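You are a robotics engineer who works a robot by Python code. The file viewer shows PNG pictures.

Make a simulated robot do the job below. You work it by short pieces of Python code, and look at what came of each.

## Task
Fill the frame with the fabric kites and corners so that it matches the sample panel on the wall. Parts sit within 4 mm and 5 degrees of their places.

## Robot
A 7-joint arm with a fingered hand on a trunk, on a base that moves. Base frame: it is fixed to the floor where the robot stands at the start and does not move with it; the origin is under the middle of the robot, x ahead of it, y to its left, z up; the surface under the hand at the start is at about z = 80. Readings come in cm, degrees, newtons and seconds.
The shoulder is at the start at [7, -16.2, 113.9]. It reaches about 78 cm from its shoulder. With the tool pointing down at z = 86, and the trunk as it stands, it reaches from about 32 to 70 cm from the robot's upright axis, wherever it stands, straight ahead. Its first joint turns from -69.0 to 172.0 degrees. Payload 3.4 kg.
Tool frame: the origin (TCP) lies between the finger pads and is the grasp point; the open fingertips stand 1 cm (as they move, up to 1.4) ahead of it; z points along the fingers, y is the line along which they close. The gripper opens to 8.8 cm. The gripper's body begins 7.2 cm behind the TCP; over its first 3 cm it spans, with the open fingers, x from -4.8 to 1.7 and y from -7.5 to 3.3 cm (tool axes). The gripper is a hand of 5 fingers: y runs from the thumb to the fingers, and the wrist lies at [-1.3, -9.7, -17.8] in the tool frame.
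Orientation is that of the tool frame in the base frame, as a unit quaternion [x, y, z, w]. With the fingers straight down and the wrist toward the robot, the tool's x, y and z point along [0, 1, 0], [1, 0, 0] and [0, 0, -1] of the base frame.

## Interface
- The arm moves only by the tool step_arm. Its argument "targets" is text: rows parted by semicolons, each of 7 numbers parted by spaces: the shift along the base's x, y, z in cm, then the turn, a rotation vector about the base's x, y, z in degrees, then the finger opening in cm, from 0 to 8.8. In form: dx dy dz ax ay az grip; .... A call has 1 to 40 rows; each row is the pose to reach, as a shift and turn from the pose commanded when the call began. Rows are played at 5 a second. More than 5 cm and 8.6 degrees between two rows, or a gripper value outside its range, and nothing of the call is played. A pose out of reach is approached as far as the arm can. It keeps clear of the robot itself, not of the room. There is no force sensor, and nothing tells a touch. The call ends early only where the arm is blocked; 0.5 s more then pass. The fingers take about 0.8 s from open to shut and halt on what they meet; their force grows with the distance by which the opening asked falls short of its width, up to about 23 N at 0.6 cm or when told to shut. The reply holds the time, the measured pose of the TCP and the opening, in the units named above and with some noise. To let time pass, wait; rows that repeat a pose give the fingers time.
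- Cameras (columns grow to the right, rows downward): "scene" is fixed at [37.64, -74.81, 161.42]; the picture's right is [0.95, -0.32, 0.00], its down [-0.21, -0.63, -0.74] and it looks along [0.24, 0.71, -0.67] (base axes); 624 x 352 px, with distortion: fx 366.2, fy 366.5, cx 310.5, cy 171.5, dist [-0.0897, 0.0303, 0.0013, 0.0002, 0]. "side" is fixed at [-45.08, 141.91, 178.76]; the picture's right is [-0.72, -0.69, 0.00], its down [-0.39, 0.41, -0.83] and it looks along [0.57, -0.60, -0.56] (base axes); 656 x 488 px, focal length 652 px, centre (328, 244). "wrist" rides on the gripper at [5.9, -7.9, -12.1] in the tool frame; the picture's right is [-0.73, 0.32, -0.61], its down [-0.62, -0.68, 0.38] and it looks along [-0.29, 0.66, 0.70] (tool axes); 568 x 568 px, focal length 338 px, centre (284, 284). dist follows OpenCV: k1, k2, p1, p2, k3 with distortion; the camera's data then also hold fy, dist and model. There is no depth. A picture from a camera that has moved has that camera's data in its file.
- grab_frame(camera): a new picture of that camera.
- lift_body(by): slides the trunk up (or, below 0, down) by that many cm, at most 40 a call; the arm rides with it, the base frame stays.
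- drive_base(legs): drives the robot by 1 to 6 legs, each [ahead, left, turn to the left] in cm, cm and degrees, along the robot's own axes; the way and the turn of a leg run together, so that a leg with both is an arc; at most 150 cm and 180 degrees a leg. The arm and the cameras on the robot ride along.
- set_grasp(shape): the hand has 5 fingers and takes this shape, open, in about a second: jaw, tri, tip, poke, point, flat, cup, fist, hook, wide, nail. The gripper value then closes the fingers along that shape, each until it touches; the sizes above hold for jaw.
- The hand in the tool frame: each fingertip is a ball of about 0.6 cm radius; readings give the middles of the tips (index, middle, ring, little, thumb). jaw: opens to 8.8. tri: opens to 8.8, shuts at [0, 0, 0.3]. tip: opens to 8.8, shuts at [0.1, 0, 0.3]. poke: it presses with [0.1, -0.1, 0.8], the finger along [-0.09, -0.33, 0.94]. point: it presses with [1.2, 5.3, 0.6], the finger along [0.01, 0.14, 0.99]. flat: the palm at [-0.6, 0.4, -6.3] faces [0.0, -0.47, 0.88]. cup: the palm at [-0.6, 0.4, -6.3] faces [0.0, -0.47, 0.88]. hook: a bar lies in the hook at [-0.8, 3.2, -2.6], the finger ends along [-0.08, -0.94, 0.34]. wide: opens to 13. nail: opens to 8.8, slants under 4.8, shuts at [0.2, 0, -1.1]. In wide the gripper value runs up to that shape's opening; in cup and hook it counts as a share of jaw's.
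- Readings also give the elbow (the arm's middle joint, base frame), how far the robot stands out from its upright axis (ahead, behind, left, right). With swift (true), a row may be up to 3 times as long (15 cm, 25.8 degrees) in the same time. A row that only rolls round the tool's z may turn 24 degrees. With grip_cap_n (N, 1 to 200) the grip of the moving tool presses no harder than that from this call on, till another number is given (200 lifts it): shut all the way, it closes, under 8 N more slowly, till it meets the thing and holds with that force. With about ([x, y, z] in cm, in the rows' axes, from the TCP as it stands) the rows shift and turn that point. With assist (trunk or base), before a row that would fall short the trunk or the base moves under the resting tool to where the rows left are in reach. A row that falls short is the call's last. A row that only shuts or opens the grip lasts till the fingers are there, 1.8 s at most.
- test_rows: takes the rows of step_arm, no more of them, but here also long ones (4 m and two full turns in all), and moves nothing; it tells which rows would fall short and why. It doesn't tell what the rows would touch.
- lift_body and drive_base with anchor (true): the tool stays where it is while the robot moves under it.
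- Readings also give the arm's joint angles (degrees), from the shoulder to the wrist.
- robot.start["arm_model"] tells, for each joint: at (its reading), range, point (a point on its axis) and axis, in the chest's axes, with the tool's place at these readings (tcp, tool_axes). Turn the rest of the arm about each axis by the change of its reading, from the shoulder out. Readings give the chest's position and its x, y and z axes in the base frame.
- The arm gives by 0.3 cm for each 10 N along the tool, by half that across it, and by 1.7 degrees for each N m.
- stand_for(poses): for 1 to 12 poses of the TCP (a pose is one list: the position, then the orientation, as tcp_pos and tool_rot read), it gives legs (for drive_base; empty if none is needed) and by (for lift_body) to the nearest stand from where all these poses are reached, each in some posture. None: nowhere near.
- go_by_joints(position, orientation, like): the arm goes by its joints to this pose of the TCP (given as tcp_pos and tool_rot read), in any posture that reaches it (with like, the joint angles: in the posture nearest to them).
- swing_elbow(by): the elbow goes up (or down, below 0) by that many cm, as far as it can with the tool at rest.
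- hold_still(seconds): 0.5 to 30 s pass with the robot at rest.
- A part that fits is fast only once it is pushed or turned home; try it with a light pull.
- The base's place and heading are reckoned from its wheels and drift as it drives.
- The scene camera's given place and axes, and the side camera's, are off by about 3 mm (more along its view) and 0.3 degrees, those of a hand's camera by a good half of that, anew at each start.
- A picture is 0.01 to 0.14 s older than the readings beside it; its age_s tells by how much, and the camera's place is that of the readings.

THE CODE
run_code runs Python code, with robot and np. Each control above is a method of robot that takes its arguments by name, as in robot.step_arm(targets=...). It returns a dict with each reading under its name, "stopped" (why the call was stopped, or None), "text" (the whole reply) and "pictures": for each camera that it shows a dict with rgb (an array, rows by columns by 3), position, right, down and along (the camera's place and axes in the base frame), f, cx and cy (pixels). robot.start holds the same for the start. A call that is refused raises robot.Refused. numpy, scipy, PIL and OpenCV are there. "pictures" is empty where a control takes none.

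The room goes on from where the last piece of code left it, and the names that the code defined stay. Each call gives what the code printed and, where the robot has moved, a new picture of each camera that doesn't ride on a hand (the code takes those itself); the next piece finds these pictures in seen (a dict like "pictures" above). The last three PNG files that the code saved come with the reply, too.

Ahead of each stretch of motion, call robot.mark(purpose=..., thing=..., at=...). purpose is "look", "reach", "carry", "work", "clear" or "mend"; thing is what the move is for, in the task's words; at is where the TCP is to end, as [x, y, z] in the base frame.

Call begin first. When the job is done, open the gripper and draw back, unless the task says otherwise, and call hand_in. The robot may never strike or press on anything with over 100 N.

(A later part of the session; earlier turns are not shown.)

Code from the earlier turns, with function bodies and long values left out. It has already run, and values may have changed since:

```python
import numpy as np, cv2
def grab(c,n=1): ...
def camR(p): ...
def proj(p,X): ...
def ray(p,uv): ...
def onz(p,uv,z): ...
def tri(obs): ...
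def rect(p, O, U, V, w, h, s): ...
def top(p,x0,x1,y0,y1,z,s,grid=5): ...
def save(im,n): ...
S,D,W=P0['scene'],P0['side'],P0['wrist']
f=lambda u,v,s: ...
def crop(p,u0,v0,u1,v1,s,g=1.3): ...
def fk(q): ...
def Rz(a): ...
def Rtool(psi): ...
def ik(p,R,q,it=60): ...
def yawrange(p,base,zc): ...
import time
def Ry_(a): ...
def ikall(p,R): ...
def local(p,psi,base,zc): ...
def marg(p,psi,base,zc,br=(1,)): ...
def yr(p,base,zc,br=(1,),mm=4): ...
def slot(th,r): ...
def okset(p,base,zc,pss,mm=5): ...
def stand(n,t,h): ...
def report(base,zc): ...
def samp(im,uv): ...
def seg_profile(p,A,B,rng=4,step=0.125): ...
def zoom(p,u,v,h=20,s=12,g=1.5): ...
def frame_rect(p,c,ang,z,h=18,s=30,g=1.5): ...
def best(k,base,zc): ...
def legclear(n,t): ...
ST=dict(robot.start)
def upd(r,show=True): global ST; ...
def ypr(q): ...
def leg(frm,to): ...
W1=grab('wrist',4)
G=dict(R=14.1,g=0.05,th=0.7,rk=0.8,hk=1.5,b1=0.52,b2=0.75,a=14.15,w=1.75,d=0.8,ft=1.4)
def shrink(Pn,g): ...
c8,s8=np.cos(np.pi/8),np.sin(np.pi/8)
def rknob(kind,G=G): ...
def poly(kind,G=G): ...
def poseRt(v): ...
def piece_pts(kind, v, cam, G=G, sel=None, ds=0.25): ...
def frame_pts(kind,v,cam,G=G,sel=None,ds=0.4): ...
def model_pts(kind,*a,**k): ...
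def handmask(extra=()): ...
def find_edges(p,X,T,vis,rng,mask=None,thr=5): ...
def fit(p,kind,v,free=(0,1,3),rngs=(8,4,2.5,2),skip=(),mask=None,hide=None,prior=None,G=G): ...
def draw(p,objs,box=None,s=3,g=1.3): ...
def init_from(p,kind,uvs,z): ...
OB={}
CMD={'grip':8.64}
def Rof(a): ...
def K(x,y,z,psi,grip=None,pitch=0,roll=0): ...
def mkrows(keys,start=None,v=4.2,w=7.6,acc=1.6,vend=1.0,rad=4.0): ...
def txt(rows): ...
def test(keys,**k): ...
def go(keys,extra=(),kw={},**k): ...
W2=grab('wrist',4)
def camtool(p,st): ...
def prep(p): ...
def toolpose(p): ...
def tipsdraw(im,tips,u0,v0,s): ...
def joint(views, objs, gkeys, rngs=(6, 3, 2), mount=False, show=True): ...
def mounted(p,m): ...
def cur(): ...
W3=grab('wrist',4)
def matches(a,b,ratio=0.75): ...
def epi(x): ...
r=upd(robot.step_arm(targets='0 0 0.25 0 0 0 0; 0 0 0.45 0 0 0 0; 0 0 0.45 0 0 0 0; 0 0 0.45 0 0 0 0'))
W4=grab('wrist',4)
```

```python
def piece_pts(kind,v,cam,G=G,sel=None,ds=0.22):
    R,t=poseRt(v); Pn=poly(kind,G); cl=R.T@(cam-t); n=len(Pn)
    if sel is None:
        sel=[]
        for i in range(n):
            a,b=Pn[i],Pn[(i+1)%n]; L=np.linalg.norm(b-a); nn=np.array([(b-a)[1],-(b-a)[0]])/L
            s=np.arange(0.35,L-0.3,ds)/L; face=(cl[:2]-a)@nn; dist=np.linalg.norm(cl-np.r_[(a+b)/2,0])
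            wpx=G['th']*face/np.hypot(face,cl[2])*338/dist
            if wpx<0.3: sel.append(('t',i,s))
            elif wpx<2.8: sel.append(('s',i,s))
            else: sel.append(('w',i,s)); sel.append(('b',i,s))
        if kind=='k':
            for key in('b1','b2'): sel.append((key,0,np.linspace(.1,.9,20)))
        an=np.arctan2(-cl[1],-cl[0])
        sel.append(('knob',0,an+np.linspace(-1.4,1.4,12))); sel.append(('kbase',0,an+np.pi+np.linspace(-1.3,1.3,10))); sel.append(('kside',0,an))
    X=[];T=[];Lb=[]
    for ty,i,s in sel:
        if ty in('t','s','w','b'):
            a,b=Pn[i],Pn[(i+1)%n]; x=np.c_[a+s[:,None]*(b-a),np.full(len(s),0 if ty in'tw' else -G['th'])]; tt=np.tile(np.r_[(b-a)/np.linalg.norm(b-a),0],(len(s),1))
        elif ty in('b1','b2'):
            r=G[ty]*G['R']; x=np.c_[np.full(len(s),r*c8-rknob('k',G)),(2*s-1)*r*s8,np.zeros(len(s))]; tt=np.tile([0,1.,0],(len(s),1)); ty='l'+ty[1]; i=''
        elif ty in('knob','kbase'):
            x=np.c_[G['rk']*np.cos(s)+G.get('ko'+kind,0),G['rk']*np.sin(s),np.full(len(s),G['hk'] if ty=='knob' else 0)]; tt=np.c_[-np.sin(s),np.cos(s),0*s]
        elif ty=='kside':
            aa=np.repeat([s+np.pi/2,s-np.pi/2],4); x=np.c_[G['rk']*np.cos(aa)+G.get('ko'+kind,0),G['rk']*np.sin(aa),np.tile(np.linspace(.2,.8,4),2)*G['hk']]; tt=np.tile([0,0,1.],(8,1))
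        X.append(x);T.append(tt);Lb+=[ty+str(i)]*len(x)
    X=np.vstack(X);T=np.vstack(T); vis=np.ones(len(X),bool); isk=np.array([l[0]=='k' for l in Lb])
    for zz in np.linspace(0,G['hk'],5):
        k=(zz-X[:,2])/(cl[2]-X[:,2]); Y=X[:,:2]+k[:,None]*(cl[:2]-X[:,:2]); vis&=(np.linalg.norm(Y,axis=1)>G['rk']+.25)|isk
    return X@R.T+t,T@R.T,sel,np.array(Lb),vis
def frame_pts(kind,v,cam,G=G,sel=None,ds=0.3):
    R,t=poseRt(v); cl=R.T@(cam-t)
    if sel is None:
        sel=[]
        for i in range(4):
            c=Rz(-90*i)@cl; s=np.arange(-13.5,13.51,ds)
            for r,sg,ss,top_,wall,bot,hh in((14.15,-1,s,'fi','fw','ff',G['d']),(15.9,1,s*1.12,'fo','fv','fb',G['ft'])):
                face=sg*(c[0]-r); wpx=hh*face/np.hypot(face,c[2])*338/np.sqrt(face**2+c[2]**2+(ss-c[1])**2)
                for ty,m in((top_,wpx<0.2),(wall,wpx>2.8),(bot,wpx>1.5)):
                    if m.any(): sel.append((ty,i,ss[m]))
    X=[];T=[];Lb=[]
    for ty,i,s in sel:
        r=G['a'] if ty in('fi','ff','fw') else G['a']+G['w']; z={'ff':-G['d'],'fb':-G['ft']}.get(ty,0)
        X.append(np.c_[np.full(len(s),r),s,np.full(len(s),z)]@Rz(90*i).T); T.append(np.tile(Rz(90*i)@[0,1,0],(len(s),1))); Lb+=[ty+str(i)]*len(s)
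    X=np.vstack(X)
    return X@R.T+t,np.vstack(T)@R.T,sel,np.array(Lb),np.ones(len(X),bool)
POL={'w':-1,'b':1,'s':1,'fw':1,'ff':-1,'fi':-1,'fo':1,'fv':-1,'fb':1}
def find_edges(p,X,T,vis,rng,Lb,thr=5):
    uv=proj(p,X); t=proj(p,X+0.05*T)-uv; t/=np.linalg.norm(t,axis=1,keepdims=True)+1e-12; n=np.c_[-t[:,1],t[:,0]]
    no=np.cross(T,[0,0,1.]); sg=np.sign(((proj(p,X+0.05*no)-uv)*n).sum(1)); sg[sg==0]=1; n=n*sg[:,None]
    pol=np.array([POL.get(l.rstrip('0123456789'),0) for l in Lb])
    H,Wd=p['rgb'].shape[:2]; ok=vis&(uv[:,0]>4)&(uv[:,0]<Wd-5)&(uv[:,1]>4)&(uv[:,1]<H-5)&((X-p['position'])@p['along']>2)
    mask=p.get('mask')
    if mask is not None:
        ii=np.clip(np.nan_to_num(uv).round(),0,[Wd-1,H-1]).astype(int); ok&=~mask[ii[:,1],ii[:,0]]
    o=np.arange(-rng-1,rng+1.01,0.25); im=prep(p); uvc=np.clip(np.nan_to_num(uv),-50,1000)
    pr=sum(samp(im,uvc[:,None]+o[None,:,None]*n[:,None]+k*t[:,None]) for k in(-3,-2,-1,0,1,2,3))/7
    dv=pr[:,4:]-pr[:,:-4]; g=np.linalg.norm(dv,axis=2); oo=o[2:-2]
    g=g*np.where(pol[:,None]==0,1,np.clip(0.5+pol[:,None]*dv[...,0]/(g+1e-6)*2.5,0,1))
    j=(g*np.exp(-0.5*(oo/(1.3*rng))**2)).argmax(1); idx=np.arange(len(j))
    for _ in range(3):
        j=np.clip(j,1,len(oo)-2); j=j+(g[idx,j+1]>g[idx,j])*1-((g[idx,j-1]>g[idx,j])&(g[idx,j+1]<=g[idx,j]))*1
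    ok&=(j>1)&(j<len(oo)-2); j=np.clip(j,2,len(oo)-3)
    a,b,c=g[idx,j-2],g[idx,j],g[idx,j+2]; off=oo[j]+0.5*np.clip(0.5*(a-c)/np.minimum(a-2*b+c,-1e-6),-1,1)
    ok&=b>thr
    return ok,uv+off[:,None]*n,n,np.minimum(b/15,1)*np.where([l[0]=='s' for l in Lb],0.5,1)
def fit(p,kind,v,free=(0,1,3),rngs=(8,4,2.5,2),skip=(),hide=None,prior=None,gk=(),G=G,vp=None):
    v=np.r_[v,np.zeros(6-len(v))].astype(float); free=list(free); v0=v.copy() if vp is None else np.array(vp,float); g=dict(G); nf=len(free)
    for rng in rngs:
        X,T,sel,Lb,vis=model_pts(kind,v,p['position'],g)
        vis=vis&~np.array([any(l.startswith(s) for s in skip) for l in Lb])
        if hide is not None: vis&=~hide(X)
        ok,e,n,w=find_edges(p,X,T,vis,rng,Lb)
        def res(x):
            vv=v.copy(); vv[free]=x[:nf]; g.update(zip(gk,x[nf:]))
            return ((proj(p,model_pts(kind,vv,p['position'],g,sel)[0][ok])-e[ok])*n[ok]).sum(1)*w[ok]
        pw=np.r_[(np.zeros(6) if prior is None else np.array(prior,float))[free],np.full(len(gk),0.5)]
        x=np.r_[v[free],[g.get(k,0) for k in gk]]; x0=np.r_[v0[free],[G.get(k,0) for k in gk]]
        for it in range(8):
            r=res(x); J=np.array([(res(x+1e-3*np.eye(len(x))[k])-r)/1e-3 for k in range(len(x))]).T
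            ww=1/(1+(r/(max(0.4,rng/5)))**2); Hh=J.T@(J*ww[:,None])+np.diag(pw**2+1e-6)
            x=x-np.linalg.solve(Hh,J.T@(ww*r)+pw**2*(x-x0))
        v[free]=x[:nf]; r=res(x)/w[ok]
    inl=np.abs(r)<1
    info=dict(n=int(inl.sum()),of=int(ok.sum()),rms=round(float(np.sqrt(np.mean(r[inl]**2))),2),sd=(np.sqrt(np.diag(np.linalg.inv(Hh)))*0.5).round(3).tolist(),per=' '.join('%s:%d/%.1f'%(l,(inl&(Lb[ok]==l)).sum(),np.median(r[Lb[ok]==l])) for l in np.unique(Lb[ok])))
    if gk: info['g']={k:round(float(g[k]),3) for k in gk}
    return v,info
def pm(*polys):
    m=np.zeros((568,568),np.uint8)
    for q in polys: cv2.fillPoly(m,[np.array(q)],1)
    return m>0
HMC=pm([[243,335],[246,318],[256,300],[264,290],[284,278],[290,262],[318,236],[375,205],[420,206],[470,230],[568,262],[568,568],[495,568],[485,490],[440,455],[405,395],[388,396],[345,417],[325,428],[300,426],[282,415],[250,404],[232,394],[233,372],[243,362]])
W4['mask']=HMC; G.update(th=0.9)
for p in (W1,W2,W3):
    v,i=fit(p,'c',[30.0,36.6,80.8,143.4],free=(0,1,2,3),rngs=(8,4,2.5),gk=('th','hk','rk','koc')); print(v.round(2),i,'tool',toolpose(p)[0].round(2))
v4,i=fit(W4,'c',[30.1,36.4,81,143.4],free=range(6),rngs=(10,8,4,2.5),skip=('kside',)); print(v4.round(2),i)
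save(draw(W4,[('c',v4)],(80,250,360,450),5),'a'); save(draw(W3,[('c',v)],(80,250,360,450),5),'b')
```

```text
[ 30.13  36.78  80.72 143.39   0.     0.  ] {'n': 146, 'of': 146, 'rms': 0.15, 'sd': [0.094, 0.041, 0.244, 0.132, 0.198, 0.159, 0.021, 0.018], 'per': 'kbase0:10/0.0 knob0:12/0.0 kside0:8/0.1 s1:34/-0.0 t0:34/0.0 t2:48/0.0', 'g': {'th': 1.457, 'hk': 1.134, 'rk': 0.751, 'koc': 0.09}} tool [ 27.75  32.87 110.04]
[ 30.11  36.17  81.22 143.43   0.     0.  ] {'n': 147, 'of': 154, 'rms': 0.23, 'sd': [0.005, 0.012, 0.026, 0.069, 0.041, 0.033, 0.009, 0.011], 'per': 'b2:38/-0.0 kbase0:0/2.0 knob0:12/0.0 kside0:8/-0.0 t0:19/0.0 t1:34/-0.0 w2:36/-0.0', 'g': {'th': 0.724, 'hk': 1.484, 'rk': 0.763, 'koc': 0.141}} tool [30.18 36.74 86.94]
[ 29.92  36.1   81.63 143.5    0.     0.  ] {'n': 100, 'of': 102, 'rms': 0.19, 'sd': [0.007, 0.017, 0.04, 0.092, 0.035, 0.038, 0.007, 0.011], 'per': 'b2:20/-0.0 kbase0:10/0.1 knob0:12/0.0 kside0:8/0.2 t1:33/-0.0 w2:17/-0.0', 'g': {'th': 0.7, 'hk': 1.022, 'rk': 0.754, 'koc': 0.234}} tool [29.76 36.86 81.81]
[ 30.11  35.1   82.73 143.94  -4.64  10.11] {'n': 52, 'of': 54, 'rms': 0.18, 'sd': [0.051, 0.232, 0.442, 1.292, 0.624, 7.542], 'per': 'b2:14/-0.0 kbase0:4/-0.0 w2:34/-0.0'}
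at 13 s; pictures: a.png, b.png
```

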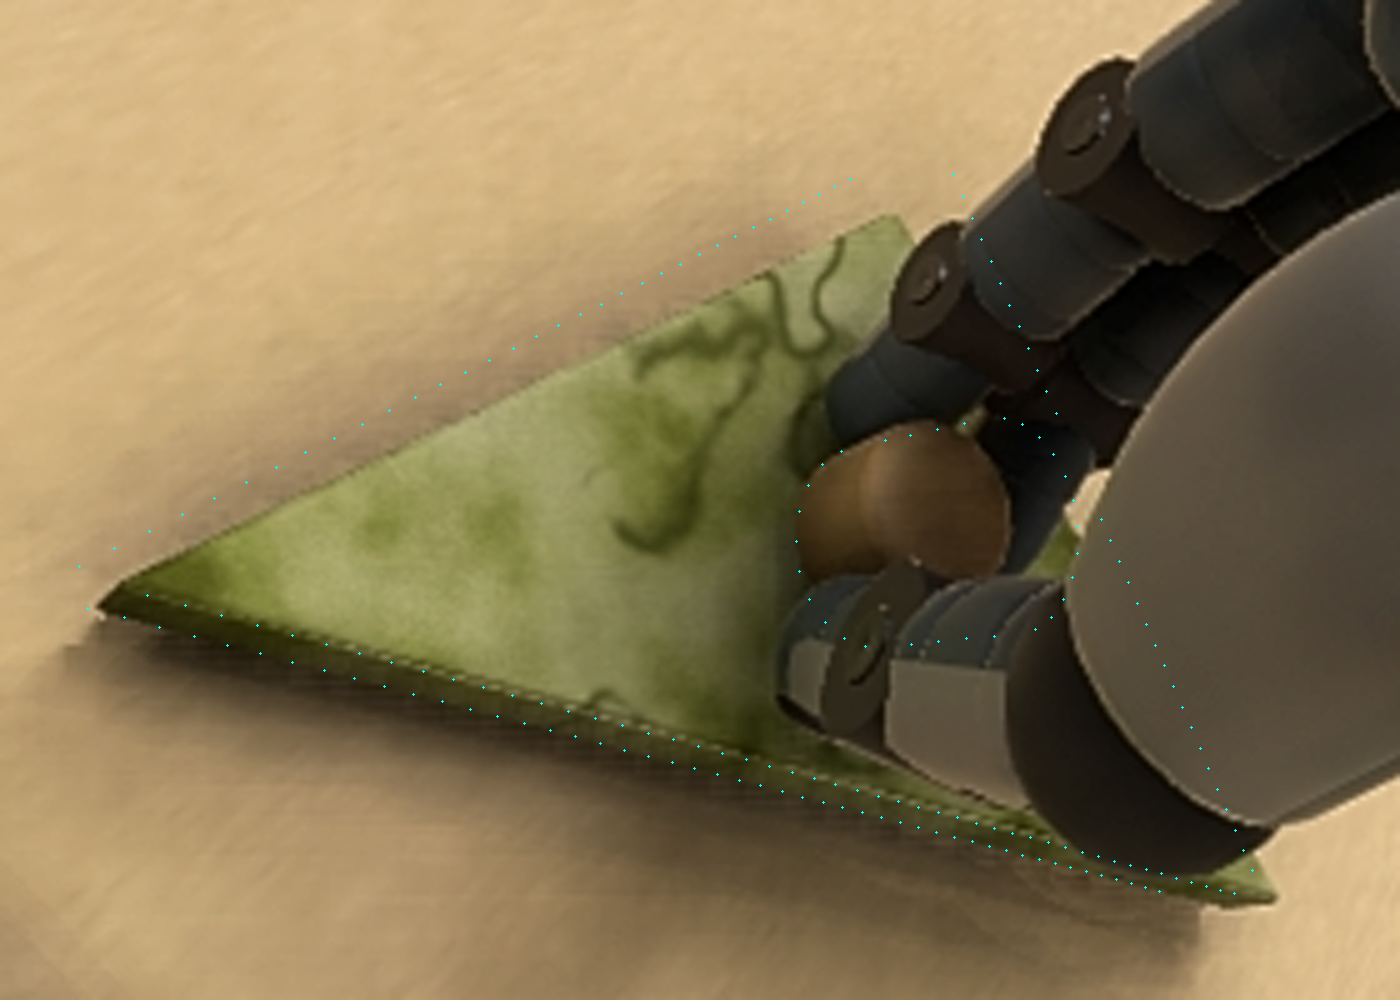

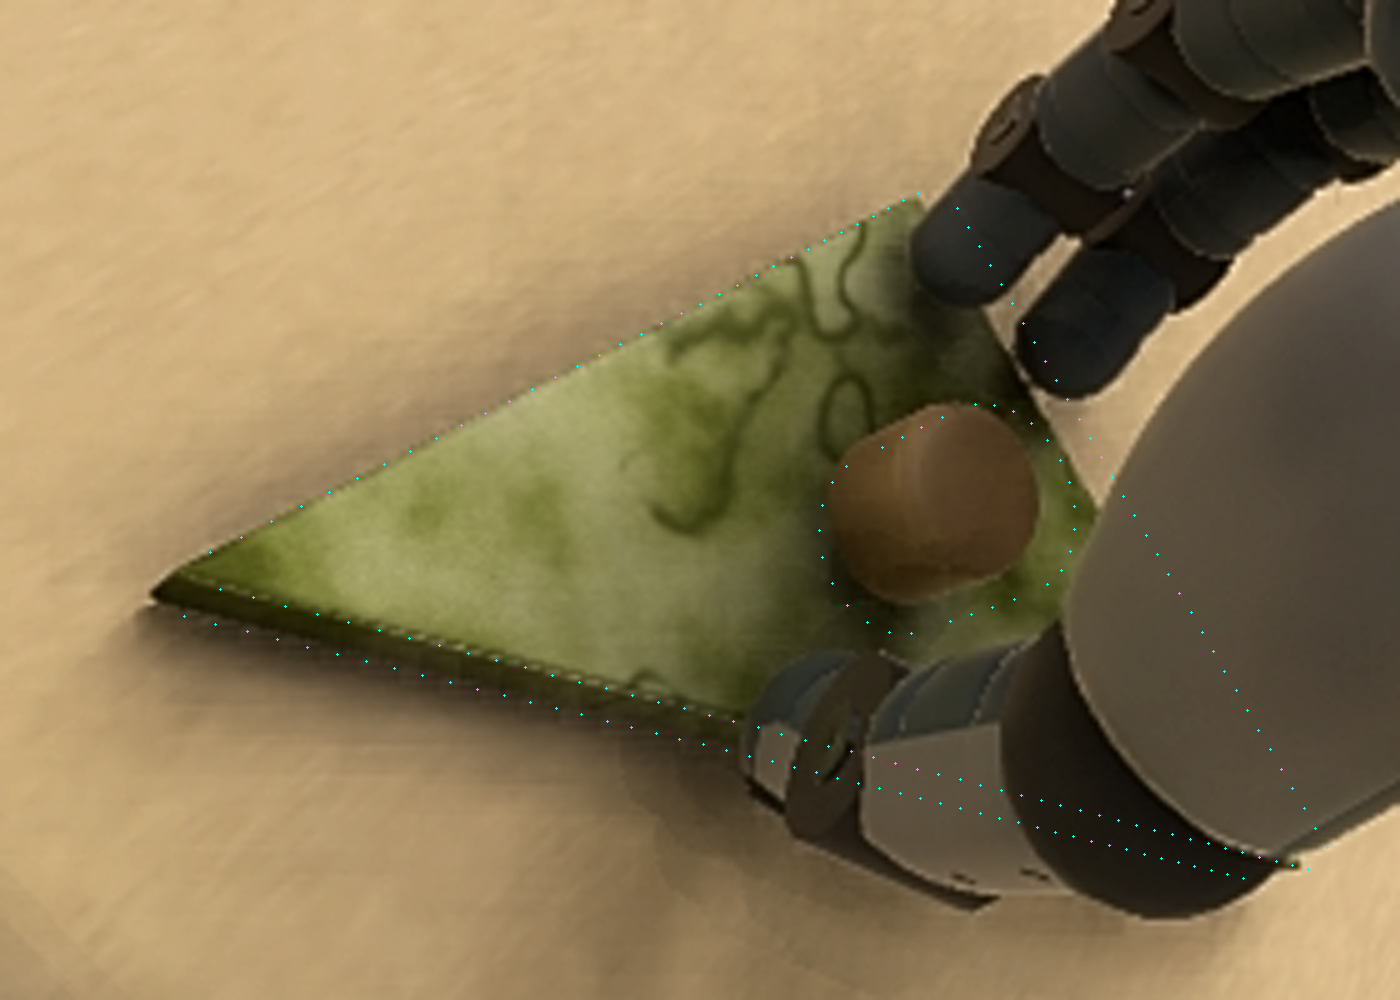

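```python
G.update(th=0.8,rk=0.76,hk=1.4,g=0.07,koc=0.,kok=0.,ft=1.6)
z0=80.9
OB['GA1']=init_from(W,'k',[f(278,208,2),f(117,32,2),f(27,34,2),f(16,100,2)],z0)
OB['GB2']=init_from(W,'k',[f(676,428,2),f(574,326,2),f(549,359,2),f(567,415,2)],z0)
OB['PA2']=init_from(W,'k',[f(892,987,2),f(791,857,2),f(768,920,2),f(783,1016,2)],z0)
OB['K1']=init_from(W,'c',[f(498,380,2),f(440,294,2),f(357,314,2)],z0)
OB['GB1']=init_from(W1,'k',[f(458,743,2),f(603,695,2),f(578,625,2),f(524,590,2)],z0)
OB['K2']=init_from(W1,'c',[f(873,1017,2),f(857,920,2),f(802,920,2)],z0)
OB['PA1']=init_from(W1,'k',[f(595,405,2),f(487,382,2),f(497,440,2),f(553,475,2)],z0)
kind=lambda k:'f' if k=='F' else('c' if k[0] in'OK' else'k')
for k,p in [('GA1',W),('GB2',W),('PA2',W),('K1',W),('GB1',W1),('K2',W1)]:
    print(k,OB[k].round(2)); v,i=fit(p,kind(k),OB[k],free=(0,1,2,3),rngs=(4,2.5,2),skip=('k',)); print('   ',v.round(2),i)
    OB[k]=fit(p,kind(k),OB[k],rngs=(4,2.5,2),skip=('k',))[0]
a=draw(W,[(kind(k),OB[k]) for k in('GA1','K1','GB2')],(0,0,350,230),5); save(a,'a')
save(draw(W,[('k',OB['PA2'])],(360,410,470,520),8),'b')
```

```text
GA1 [ 69.67  43.18  80.9  103.87   0.     0.  ]
    [ 69.47  43.05  81.01 104.35   0.     0.  ] {'n': 256, 'of': 258, 'rms': 0.2, 'sd': [0.044, 0.033, 0.042, 0.103], 'per': 'b3:61/0.1 l1:20/-0.2 l2:9/0.2 t0:61/-0.1 t1:24/-0.0 t2:24/0.0 w3:57/-0.3'}
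GB2 [ 83.86   8.45  80.9  113.33   0.     0.  ]
    [ 84.61   8.33  80.74 113.02   0.     0.  ] {'n': 219, 'of': 227, 'rms': 0.2, 'sd': [0.149, 0.029, 0.098, 0.242], 'per': 'b2:24/0.0 l1:20/-0.2 l2:13/0.1 s1:24/-0.2 s3:61/-0.0 t0:61/0.0 w2:16/-0.0'}
PA2 [ 51.41 -27.28  80.9   96.3    0.     0.  ]
    [ 51.44 -27.36  80.95  96.9    0.     0.  ] {'n': 245, 'of': 245, 'rms': 0.16, 'sd': [0.028, 0.068, 0.053, 0.1], 'per': 'b1:24/0.1 b2:24/0.1 l1:13/0.0 l2:14/0.3 t0:61/0.1 t3:61/-0.0 w1:24/-0.2 w2:24/-0.0'}
K1 [73.67 21.81 80.9  26.29  0.    0.  ]
    [73.49 21.78 81.13 25.93  0.    0.  ] {'n': 165, 'of': 165, 'rms': 0.19, 'sd': [0.143, 0.024, 0.12, 0.181], 'per': 'b2:49/0.2 t0:33/-0.0 t1:34/-0.0 w2:49/-0.3'}
GB1 [51.82 36.05 80.9  19.92  0.    0.  ]
    [51.78 36.03 80.84 20.69  0.    0.  ] {'n': 175, 'of': 175, 'rms': 0.22, 'sd': [0.083, 0.016, 0.099, 0.178], 'per': 'l1:20/-0.4 l2:14/-0.1 s3:61/-0.2 t0:44/-0.1 t1:12/0.3 t2:24/0.0'}
K2 [73.14  2.54 80.9  18.16  0.    0.  ]
    [73.99  2.04 80.33 17.41  0.    0.  ] {'n': 109, 'of': 109, 'rms': 0.07, 'sd': [0.399, 0.2, 0.291, 0.308], 'per': 's2:49/0.0 t0:26/0.0 t1:34/-0.0'}
at 13 s; pictures: a.png, b.png
```

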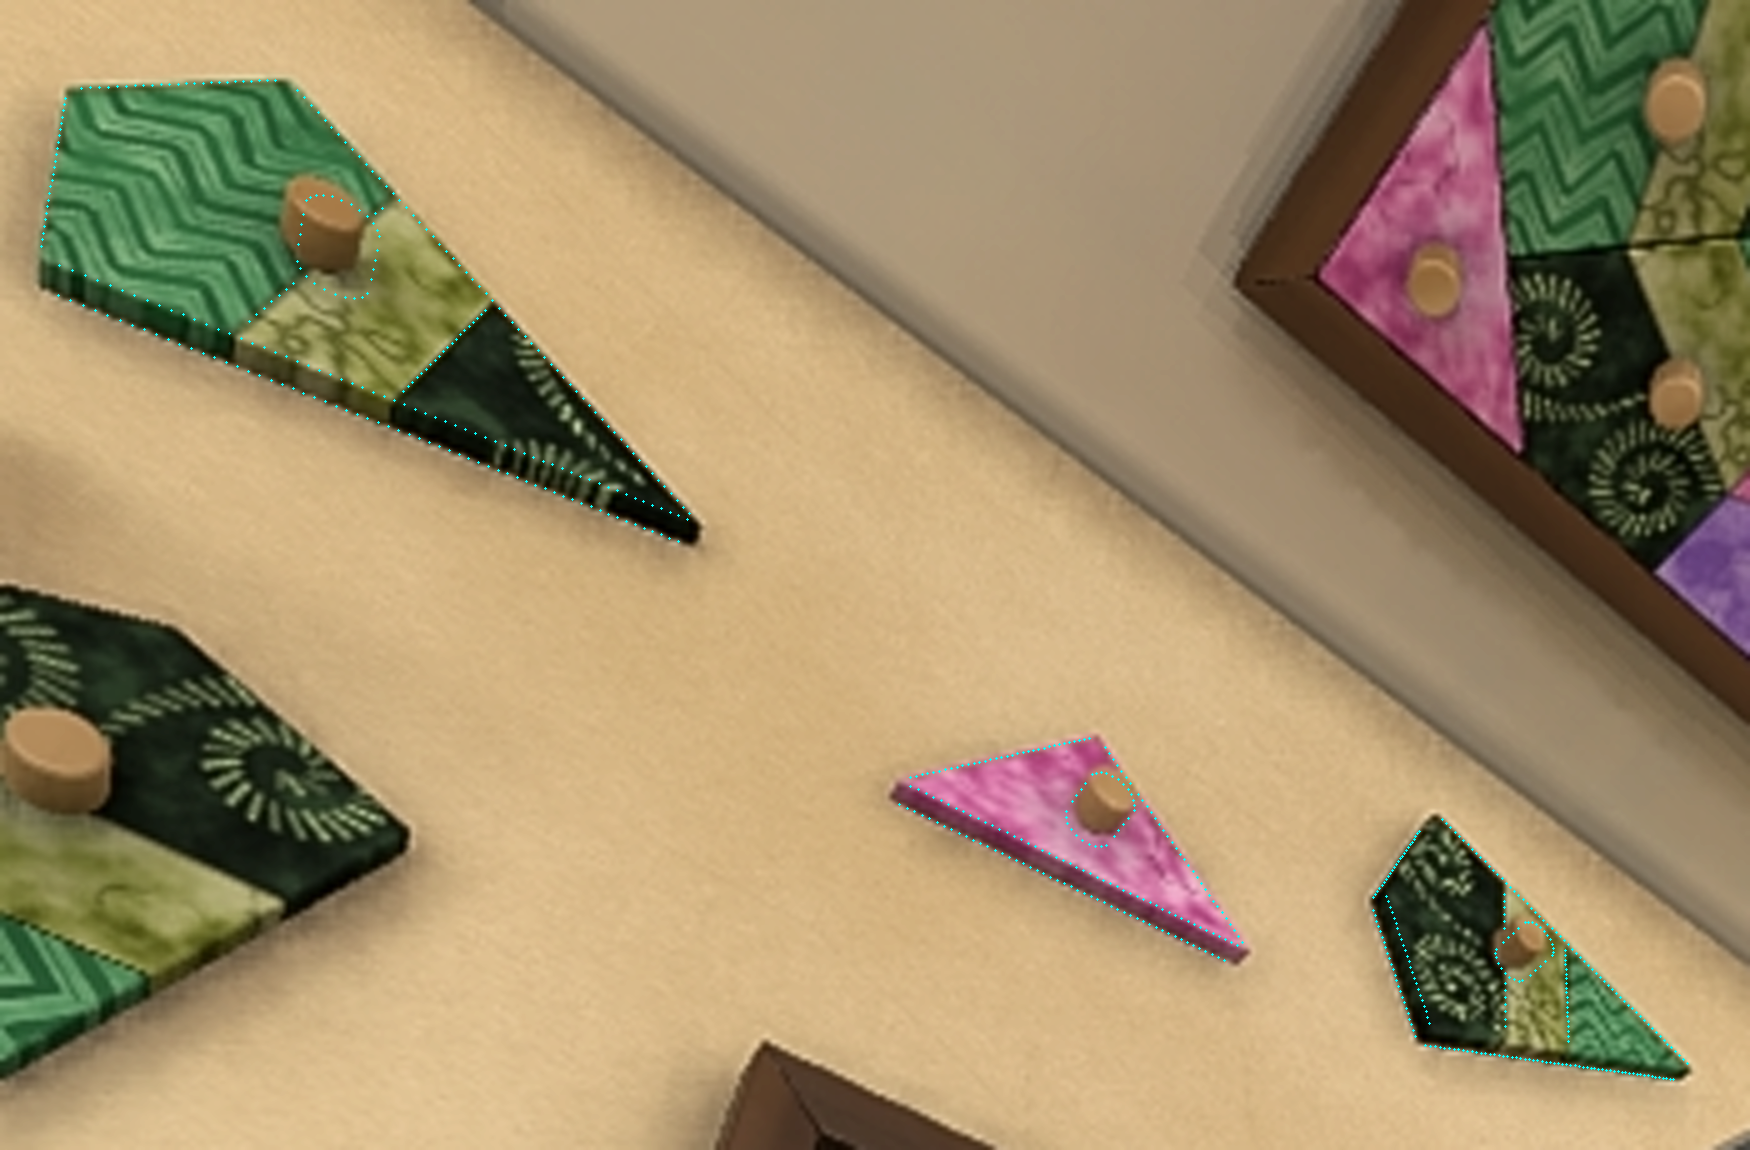

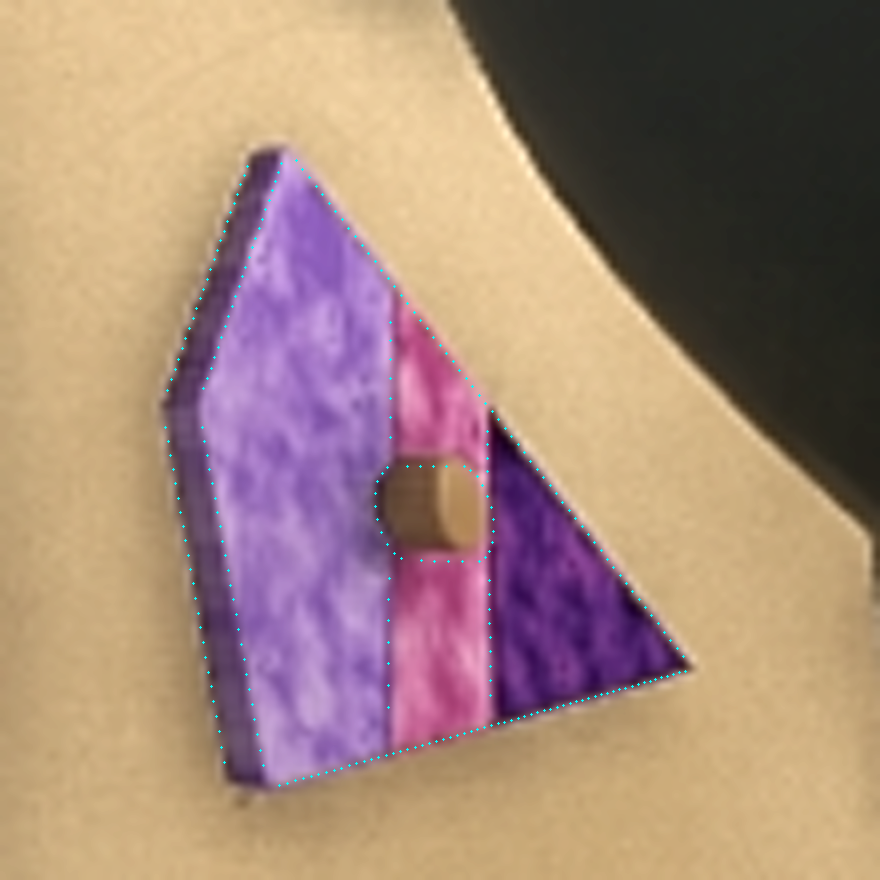

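```python
import re,inspect
_old=piece_pts
def piece_pts(kind,v,cam,G=G,sel=None,ds=0.22):
    R,t=poseRt(v); Pn=poly(kind,G); cl=R.T@(cam-t); n=len(Pn); ko=np.array([G.get('kx',0),G.get('ky',0)])
    if sel is None:
        sel=[]
        for i in range(n):
            a,b=Pn[i],Pn[(i+1)%n]; L=np.linalg.norm(b-a); nn=np.array([(b-a)[1],-(b-a)[0]])/L
            dist=np.linalg.norm(cl-np.r_[(a+b)/2,0]); s=np.arange(0.35,L-0.3,max(ds,dist/338*2.5))/L; face=(cl[:2]-a)@nn
            wpx=G['th']*face/np.hypot(face,cl[2])*338/dist
            if wpx<0.3: sel.append(('t',i,s))
            elif wpx<2.8: sel.append(('s',i,s))
            else: sel.append(('w',i,s)); sel.append(('b',i,s))
        if kind=='k':
            for key in('b1','b2'): sel.append((key,0,np.linspace(.1,.9,20)))
        an=np.arctan2(-cl[1],-cl[0])
        sel.append(('knob',0,an+np.linspace(-1.4,1.4,12))); sel.append(('kbase',0,an+np.pi+np.linspace(-1.3,1.3,10))); sel.append(('kside',0,an))
    X=[];T=[];Lb=[]
    for ty,i,s in sel:
        if ty in('t','s','w','b'):
            a,b=Pn[i],Pn[(i+1)%n]; x=np.c_[a+s[:,None]*(b-a),np.full(len(s),0 if ty in'tw' else -G['th'])]; tt=np.tile(np.r_[(b-a)/np.linalg.norm(b-a),0],(len(s),1))
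        elif ty in('b1','b2'):
            r=G[ty]*G['R']; x=np.c_[np.full(len(s),r*c8-rknob('k',G)),(2*s-1)*r*s8,np.zeros(len(s))]; tt=np.tile([0,1.,0],(len(s),1)); ty='l'+ty[1]; i=''
        elif ty in('knob','kbase'):
            x=np.c_[G['rk']*np.cos(s)+ko[0],G['rk']*np.sin(s)+ko[1],np.full(len(s),G['hk'] if ty=='knob' else 0)]; tt=np.c_[-np.sin(s),np.cos(s),0*s]
        elif ty=='kside':
            aa=np.repeat([s+np.pi/2,s-np.pi/2],4); x=np.c_[G['rk']*np.cos(aa)+ko[0],G['rk']*np.sin(aa)+ko[1],np.tile(np.linspace(.2,.8,4),2)*G['hk']]; tt=np.tile([0,0,1.],(8,1))
        X.append(x);T.append(tt);Lb+=[ty+str(i)]*len(x)
    X=np.vstack(X);T=np.vstack(T); vis=np.ones(len(X),bool); isk=np.array([l[0]=='k' for l in Lb])
    for zz in np.linspace(0,G['hk'],5):
        k=(zz-X[:,2])/(cl[2]-X[:,2]); Y=X[:,:2]+k[:,None]*(cl[:2]-X[:,:2])-ko; vis&=(np.linalg.norm(Y,axis=1)>G['rk']+.25)|isk
    return X@R.T+t,T@R.T,sel,np.array(Lb),vis
KO={k:[0.,0.] for k in['O1','O2','K1','K2','GA1','GA2','GB1','GB2','PA1','PA2','PB1','PB2','F']}
KO['GA1']=[.7,0]; KO['GB2']=[.4,0]; KO['GB1']=[.7,0]; KO['PA2']=[.2,-.1]
def GG(k,g=None): return dict(g or G,kx=KO[k][0],ky=KO[k][1])
def bundle(views,vals,free,sig,rngs=(5,3,2,2),show=True):
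    # vals: dict of scalars; views: (name,p,stand,objs)
    vals=dict(vals); v0=dict(vals); ix={k:i for i,k in enumerate(free)}
    def cam(vs,nm,p,st):
        q=mounted(p,np.array([vs.get('m%d'%j,0) for j in range(6)]))
        d=np.array([vs.get('%s.%d'%(nm,j),0) for j in range(6)]); R=camR(q)@cv2.Rodrigues(np.radians(d[3:]))[0].T; pos=q['position']+d[:3]
        M=Rz(vs.get(st+'.a',0)); pos=M@(pos-[40,10,0])+[40+vs.get(st+'.x',0),10+vs.get(st+'.y',0),0]; R=R@M.T
        q['position']=pos; q['right'],q['down'],q['along']=R; return q
    def obj(vs,k):
        g={n:vs.get(n,G[n]) for n in G}; g['kx']=vs.get(k+'.kx',0); g['ky']=vs.get(k+'.ky',0)
        z=vs['zt']+(g['ft'] if k=='F' else (g['th']+(g['ft']-g['d'])*vs.get(k+'.in',0)))
        return np.array([vs[k+'.x'],vs[k+'.y'],z,vs[k+'.a'],0,0]),g
    for rng in rngs:
        obs=[]
        for nm,p,st,ks in views:
            prep(p); q=cam(vals,nm,p,st)
            for k in ks:
                v,g=obj(vals,k); X,T,sel,Lb,vis=model_pts(kind(k),v,q['position'],g)
                if 'hide' in p: vis=vis&~p['hide'](k,X,Lb)
                ok,e,n,w=find_edges(q,X,T,vis,rng,Lb)
                if ok.sum()>3: obs.append((nm,p,st,k,sel,ok,e,n,w,Lb))
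        def rs(vs,o):
            nm,p,st,k,sel,ok,e,n,w,Lb=o; q=cam(vs,nm,p,st); v,g=obj(vs,k)
            return ((proj(q,model_pts(kind(k),v,q['position'],g,sel)[0][ok])-e[ok])*n[ok]).sum(1)*w[ok]
        Js=[]
        for o in obs:
            r=rs(vals,o); J=np.zeros((len(r),len(free)))
            for k in free:
                if '.' in k and k.split('.')[0] not in(o[0],o[2],o[3]): continue
                vs=dict(vals); vs[k]=vs.get(k,0)+1e-3; J[:,ix[k]]=(rs(vs,o)-r)/1e-3
            Js.append(J)
        J=np.vstack(Js); pw=np.array([1/sig(k) for k in free])*0.8
        for it in range(5):
            r=np.concatenate([rs(vals,o) for o in obs]); ww=1/(1+(r/max(.4,rng/5))**2); x=np.array([vals.get(k,0)-v0.get(k,0) for k in free])
            Hh=J.T@(J*ww[:,None])+np.diag(pw**2); dx=-np.linalg.solve(Hh,J.T@(ww*r)+pw**2*x)
            for k in free: vals[k]=vals.get(k,0)+dx[ix[k]]
    sd=np.sqrt(np.diag(np.linalg.inv(Hh)))*.8
    if show:
        for o in obs:
            r=rs(vals,o)/o[8][o[5]]; L=o[9][o[5]]; print(o[0],o[3],' '.join('%s:%d/%.1f'%(l,(L==l).sum(),np.median(r[L==l])) for l in np.unique(L)))
        print(' '.join('%s=%.3f(%.3f)'%(k,vals[k],sd[ix[k]]) for k in free))
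    return vals
OB['F']=np.array([49.06,2.92,82.1,20.35,0,0]); OB['O1']=np.array([30.1,36.6,80.9,143.4,0,0]); OB['O2']=np.array([34.6,28.6,80.9,-70,0,0])
G.update(hk=1.2,ft=1.9,th=.9); G.pop('koc');G.pop('kok')
vals=dict(G); vals['zt']=80.1; vals.update({'s0.x':-.73,'s0.y':.9,'s0.a':.48})
names=['F','GA1','GB2','PA2','K1','GB1','K2','O1','O2']
for k in names:
    v=OB[k].copy()
    if k in('F','GA1','GB2','PA2','K1'): v[:2]=(Rz(.48)@(np.r_[v[:2],0]-[40,10,0]))[:2]+[40-.73,10.9]; v[3]+=.48
    vals.update({k+'.x':v[0],k+'.y':v[1],k+'.a':v[3],k+'.kx':KO[k][0],k+'.ky':KO[k][1]})
views=[('v0',W,'s0',['F','GA1','GB2','PA2','K1','GB1']),('v1',W1,'s1',['F','GB1','K2','O1','O2']),('v2',W2,'s1',['O1','O2']),('v3',W3,'s1',['O1'])]
free=['zt','R','g','th','rk','hk','b1','b2','a','w','d','ft','s0.x','s0.y','s0.a']+[k+s for k in names for s in(['.x','.y','.a']+(['.kx','.ky'] if k!='F' else[]))]+['m%d'%j for j in range(6)]+['%s.%d'%(v[0],j) for v in views for j in range(6)]
def sig(k):
    if k=='R': return .1
    if re.match(r'm\d',k): return .15
    if re.match(r'v\d+\.\d',k): return .1
    if k[-2:] in('kx','ky'): return .5
    return 3
t0=time.time(); vals=bundle(views,vals,free,sig,rngs=(7,5,3,2,2)); print(time.time()-t0)
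```

```text
v0 F fb1:91/-0.1 ff0:60/-0.0 ff3:34/0.2 fi1:90/0.2 fo0:51/0.1 fo2:91/-0.0 fo3:38/0.1 fw0:56/-0.1 fw3:34/-0.1
v0 GA1 b3:34/0.1 kbase0:10/0.1 knob0:12/-0.0 kside0:8/0.1 l1:20/0.0 l2:10/-0.0 t0:31/0.0 t1:12/0.0 t2:13/-0.0 w3:33/-0.1
v0 GB2 b2:12/-0.0 kbase0:10/0.5 knob0:11/-0.0 kside0:8/0.1 l1:20/-0.0 l2:12/0.1 s1:11/-0.2 s3:29/0.1 t0:27/0.1 w2:11/0.1
v0 PA2 b1:13/-0.1 b2:13/-0.1 kbase0:10/0.2 knob0:12/0.2 kside0:8/0.0 l1:14/0.4 l2:15/0.4 t0:29/0.1 t3:29/0.0 w1:13/-0.2 w2:13/-0.0
v0 K1 b2:28/0.1 kbase0:10/0.3 knob0:12/0.3 kside0:8/0.0 t0:14/-0.0 t1:19/-0.0 w2:28/-0.1
v0 GB1 kbase0:8/0.2 knob0:10/0.1 kside0:4/-0.0 l1:7/-0.2 l2:7/-0.2 s0:30/-0.2 t1:16/0.1 t2:7/0.3
v1 F fb1:33/0.1 ff0:81/-0.1 ff3:10/0.1 fi1:51/-0.1 fo0:75/0.1 fo3:10/0.1 fv1:34/0.0 fw0:20/0.0 fw3:10/-0.2
v1 GB1 kbase0:10/0.4 knob0:12/0.0 kside0:8/-0.4 l1:20/-0.1 l2:14/-0.1 s3:35/-0.2 t0:25/0.0 t1:6/0.3 t2:13/0.0
v1 K2 kbase0:10/0.5 knob0:12/0.1 kside0:8/0.0 s2:20/-0.0 t0:9/0.1 t1:14/0.0
v1 O1 kbase0:10/1.0 knob0:12/-0.2 kside0:8/-1.5 s1:24/-0.0 t0:23/-0.1 t2:34/0.1
v1 O2 kbase0:10/0.6 knob0:12/0.0 kside0:8/-0.0 s2:33/0.1 t0:22/0.1 t1:19/-0.0
v2 O1 kbase0:10/0.1 knob0:12/-0.1 kside0:8/-0.2 s2:41/-0.1 t0:18/0.1 t1:34/0.0
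v2 O2 kbase0:4/-1.0 s0:11/-0.2 t2:36/-0.1
v3 O1 b2:22/0.0 kbase0:10/0.2 knob0:12/-0.0 kside0:8/0.5 t1:34/0.0 w2:18/-0.1
zt=80.203(0.203) R=14.101(0.075) g=0.056(0.017) th=0.758(0.019) rk=0.763(0.010) hk=1.195(0.034) b1=0.525(0.002) b2=0.751(0.002) a=14.238(0.064) w=1.806(0.014) d=0.812(0.019) ft=1.613(0.045) s0.x=-0.308(0.196) s0.y=0.573(0.187) s0.a=0.433(0.147) F.x=48.927(0.168) F.y=3.230(0.171) F.a=20.803(0.181) GA1.x=68.813(0.214) GA1.y=43.585(0.162) GA1.a=104.791(0.276) GA1.kx=0.580(0.034) GA1.ky=-0.456(0.053) GB2.x=83.905(0.286) GB2.y=9.095(0.220) GB2.a=113.619(0.567) GB2.kx=0.247(0.071) GB2.ky=-0.369(0.105) PA2.x=51.401(0.231) PA2.y=-26.914(0.280) PA2.a=97.331(0.292) PA2.kx=-0.125(0.070) PA2.ky=-0.181(0.041) K1.x=73.181(0.233) K1.y=22.441(0.174) K1.a=26.520(0.404) K1.kx=0.609(0.069) K1.ky=-0.176(0.058) GB1.x=51.923(0.158) GB1.y=35.762(0.117) GB1.a=20.394(0.308) GB1.kx=0.733(0.036) GB1.ky=0.028(0.032) K2.x=73.679(0.258) K2.y=1.963(0.220) K2.a=17.386(0.746) K2.kx=0.476(0.085) K2.ky=-0.374(0.097) O1.x=30.118(0.096) O1.y=36.440(0.090) O1.a=143.555(0.190) O1.kx=0.255(0.015) O1.ky=-0.159(0.020) O2.x=34.700(0.103) O2.y=28.470(0.092) O2.a=-69.758(0.197) O2.kx=0.210(0.029) O2.ky=0.102(0.030) m0=0.038(0.113) m1=0.089(0.103) m2=-0.015(0.122) m3=0.023(0.112) m4=-0.152(0.098) m5=0.086(0.115) v0.0=0.000(0.100) v0.1=-0.000(0.100) v0.2=-0.073(0.070) v0.3=0.021(0.069) v0.4=0.018(0.083) v0.5=-0.000(0.100) v1.0=-0.026(0.092) v1.1=-0.022(0.092) v1.2=0.031(0.083) v1.3=-0.053(0.081) v1.4=-0.066(0.082) v1.5=-0.026(0.088) v2.0=-0.097(0.071) v2.1=0.029(0.072) v2.2=0.058(0.068) v2.3=0.029(0.095) v2.4=0.029(0.097) v2.5=0.036(0.086) v3.0=0.120(0.071) v3.1=-0.002(0.073) v3.2=-0.015(0.077) v3.3=-0.004(0.098) v3.4=-0.027(0.098) v3.5=-0.016(0.090)
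1.8681387901306152
at 13 s; pictures: none, as the robot has not moved
```

```python
def piece_pts(kind,v,cam,G=G,sel=None,ds=0.22):
    R,t=poseRt(v); Pn=poly(kind,G); cl=R.T@(cam-t); n=len(Pn); ko=np.array([G['ko'+kind]+G.get('kx',0),G.get('ky',0)])
    if sel is None:
        sel=[]
        for i in range(n):
            a,b=Pn[i],Pn[(i+1)%n]; L=np.linalg.norm(b-a); nn=np.array([(b-a)[1],-(b-a)[0]])/L
            dist=np.linalg.norm(cl-np.r_[(a+b)/2,0]); s=np.arange(0.3,L-0.25,max(ds,dist/338*2.5))/L; face=(cl[:2]-a)@nn
            wpx=G['th']*face/np.hypot(face,cl[2])*338/dist
            if wpx<0.3: sel.append(('t',i,s))
            elif wpx<2.8: sel.append(('s',i,s))
            else: sel.append(('w',i,s)); sel.append(('b',i,s))
        if kind=='k':
            for key in('b1','b2'): sel.append((key,0,np.linspace(.1,.9,20)))
        an=np.arctan2(-cl[1],-cl[0])
        sel.append(('knob',0,an+np.linspace(-1.4,1.4,12))); sel.append(('kbase',0,an+np.pi+np.linspace(-1.3,1.3,10))); sel.append(('kside',0,an))
    X=[];T=[];Lb=[]
    for ty,i,s in sel:
        if ty in('t','s','w','b'):
            a,b=Pn[i],Pn[(i+1)%n]; x=np.c_[a+s[:,None]*(b-a),np.full(len(s),0 if ty in'tw' else -G['th'])]; tt=np.tile(np.r_[(b-a)/np.linalg.norm(b-a),0],(len(s),1))
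        elif ty in('b1','b2'):
            r=G[ty]*G['R']; x=np.c_[np.full(len(s),r*c8-rknob('k',G)),(2*s-1)*r*s8,np.zeros(len(s))]; tt=np.tile([0,1.,0],(len(s),1)); ty='l'+ty[1]; i=''
        elif ty in('knob','kbase'):
            x=np.c_[G['rk']*np.cos(s)+ko[0],G['rk']*np.sin(s)+ko[1],np.full(len(s),G['hk'] if ty=='knob' else G['hb'])]; tt=np.c_[-np.sin(s),np.cos(s),0*s]
        elif ty=='kside':
            aa=np.repeat([s+np.pi/2,s-np.pi/2],4); x=np.c_[G['rk']*np.cos(aa)+ko[0],G['rk']*np.sin(aa)+ko[1],G['hb']+np.tile(np.linspace(.2,.8,4),2)*(G['hk']-G['hb'])]; tt=np.tile([0,0,1.],(8,1))
        X.append(x);T.append(tt);Lb+=[ty+str(i)]*len(x)
    X=np.vstack(X);T=np.vstack(T); vis=np.ones(len(X),bool); isk=np.array([l[0]=='k' for l in Lb])
    for zz in np.linspace(0,G['hk'],5):
        k=(zz-X[:,2])/(cl[2]-X[:,2]); Y=X[:,:2]+k[:,None]*(cl[:2]-X[:,:2])-ko; vis&=(np.linalg.norm(Y,axis=1)>G['rk']+.25)|isk
    return X@R.T+t,T@R.T,sel,np.array(Lb),vis
G.update(kok=.5,koc=.2,hb=.3)
for k in KO: KO[k]=[0.,0.]
vals={k:v for k,v in vals.items() if k[-2:] not in('kx','ky') and not re.match(r'(v\d+\.|m)\d',k)}; vals.update(kok=.5,koc=.2,hb=.3,hk=1.5)
free=[k for k in free if k[-2:] not in('kx','ky')]+['kok','koc','hb']
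vals=bundle(views,vals,free,sig,rngs=(5,3,2,2))
for k in G: G[k]=float(vals[k])
v3,i=fit(W3,'c',[29.9,36.5,81,143.5],free=(0,1,2,3),rngs=(8,4,2.5)); print(v3.round(2),i)
def intool(p,v):
    tp,tR=toolpose(p); R,t=poseRt(v); return tR.T@(t-tp),tR.T@R
print(intool(W3,v3)[0])
save(draw(W3,[('c',v3)],(80,250,360,450),5),'b')
```

```text
v0 F fb1:91/-0.1 ff0:60/-0.0 ff3:34/0.2 fi1:90/0.2 fo0:51/0.0 fo2:91/-0.0 fo3:38/0.1 fw0:56/-0.1 fw3:34/-0.1
v0 GA1 b3:34/0.0 kbase0:10/-0.2 knob0:12/-0.1 kside0:8/-0.1 l1:20/0.0 l2:9/-0.1 t0:32/0.0 t1:12/-0.0 t2:13/-0.1 w3:33/-0.0
v0 GB2 b2:12/-0.0 kbase0:10/-0.2 knob0:12/0.3 kside0:8/0.1 l1:20/0.0 l2:11/0.2 s1:12/-0.1 s3:29/0.0 t0:28/0.1 w2:11/0.0
v0 PA2 b1:13/-0.2 b2:13/-0.2 kbase0:10/0.1 knob0:12/-0.0 kside0:8/0.1 l1:14/0.4 l2:14/0.4 t0:29/0.0 t3:30/-0.0 w1:13/-0.2 w2:13/-0.0
v0 K1 b2:28/0.1 kbase0:10/0.3 knob0:12/0.4 kside0:8/0.1 t0:15/-0.1 t1:19/-0.0 w2:28/-0.1
v0 GB1 kbase0:7/-0.2 knob0:9/0.0 kside0:4/-0.5 l1:7/-0.2 l2:7/-0.1 s0:30/-0.1 t1:16/0.2 t2:7/0.2
v1 F fb1:33/0.1 ff0:82/-0.1 ff3:10/0.1 fi1:51/-0.1 fo0:75/0.1 fo3:10/0.1 fv1:34/0.0 fw0:21/0.0 fw3:10/-0.2
v1 GB1 kbase0:10/0.1 knob0:12/0.1 kside0:8/0.1 l1:20/-0.2 l2:14/-0.2 s3:36/-0.2 t0:25/-0.1 t1:6/0.2 t2:13/0.0
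v1 K2 kbase0:10/0.1 knob0:11/0.1 kside0:8/-0.0 s2:20/0.1 t0:11/-0.0 t1:14/-0.0
v1 O1 kbase0:10/0.3 knob0:12/0.2 kside0:8/0.2 s1:24/0.0 t0:24/0.0 t2:34/0.1
v1 O2 kbase0:10/0.4 knob0:12/0.2 kside0:8/-0.1 s2:34/0.1 t0:22/0.2 t1:20/-0.0
v2 O1 kbase0:10/-0.0 knob0:12/-0.1 kside0:8/-0.1 s2:41/-0.2 t0:19/0.0 t1:35/0.0
v2 O2 kbase0:5/0.1 knob0:1/-0.3 kside0:4/0.7 s0:11/-0.4 t2:37/-0.0
v3 O1 b2:21/0.1 kbase0:10/-0.1 knob0:12/-0.0 kside0:8/0.5 t1:35/0.0 w2:20/-0.0
zt=80.069(0.200) R=14.141(0.074) g=0.055(0.016) th=0.757(0.019) rk=0.771(0.008) hk=1.523(0.025) b1=0.524(0.002) b2=0.751(0.002) a=14.295(0.063) w=1.811(0.014) d=0.816(0.019) ft=1.628(0.045) s0.x=-0.290(0.195) s0.y=0.505(0.187) s0.a=0.511(0.145) F.x=48.985(0.167) F.y=3.139(0.170) F.a=20.875(0.180) GA1.x=68.909(0.211) GA1.y=43.694(0.161) GA1.a=104.875(0.271) GB2.x=84.104(0.281) GB2.y=9.093(0.218) GB2.a=113.622(0.546) PA2.x=51.514(0.230) PA2.y=-27.127(0.276) PA2.a=97.385(0.281) K1.x=73.319(0.227) K1.y=22.461(0.172) K1.a=26.574(0.387) GB1.x=51.981(0.155) GB1.y=35.793(0.115) GB1.a=20.526(0.293) K2.x=73.820(0.250) K2.y=1.886(0.214) K2.a=17.451(0.692) O1.x=30.113(0.095) O1.y=36.456(0.089) O1.a=143.530(0.185) O2.x=34.719(0.101) O2.y=28.455(0.092) O2.a=-69.751(0.193) m0=0.013(0.113) m1=0.095(0.102) m2=-0.041(0.122) m3=0.027(0.111) m4=-0.157(0.096) m5=0.089(0.115) v0.0=0.000(0.100) v0.1=-0.000(0.100) v0.2=-0.054(0.069) v0.3=0.036(0.068) v0.4=0.032(0.082) v0.5=0.000(0.100) v1.0=-0.031(0.092) v1.1=-0.015(0.092) v1.2=0.009(0.083) v1.3=-0.066(0.080) v1.4=-0.077(0.081) v1.5=-0.004(0.087) v2.0=-0.102(0.071) v2.1=0.038(0.072) v2.2=0.001(0.066) v2.3=0.035(0.093) v2.4=0.035(0.096) v2.5=0.014(0.085) v3.0=0.132(0.071) v3.1=-0.023(0.072) v3.2=0.045(0.076) v3.3=0.003(0.098) v3.4=-0.027(0.097) v3.5=-0.017(0.089) kok=0.434(0.023) koc=0.125(0.009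) hb=0.441(0.026)
[ 29.84  36.49  80.75 143.55   0.     0.  ] {'n': 103, 'of': 106, 'rms': 0.2, 'sd': [0.004, 0.013, 0.021, 0.075], 'per': 'b2:21/0.0 kbase0:10/-0.0 knob0:12/-0.1 kside0:8/0.4 t1:35/0.0 w2:17/-0.0'}
[ 0.14659847 -0.35315172  1.05940745]
at 13 s; pictures: b.png
```

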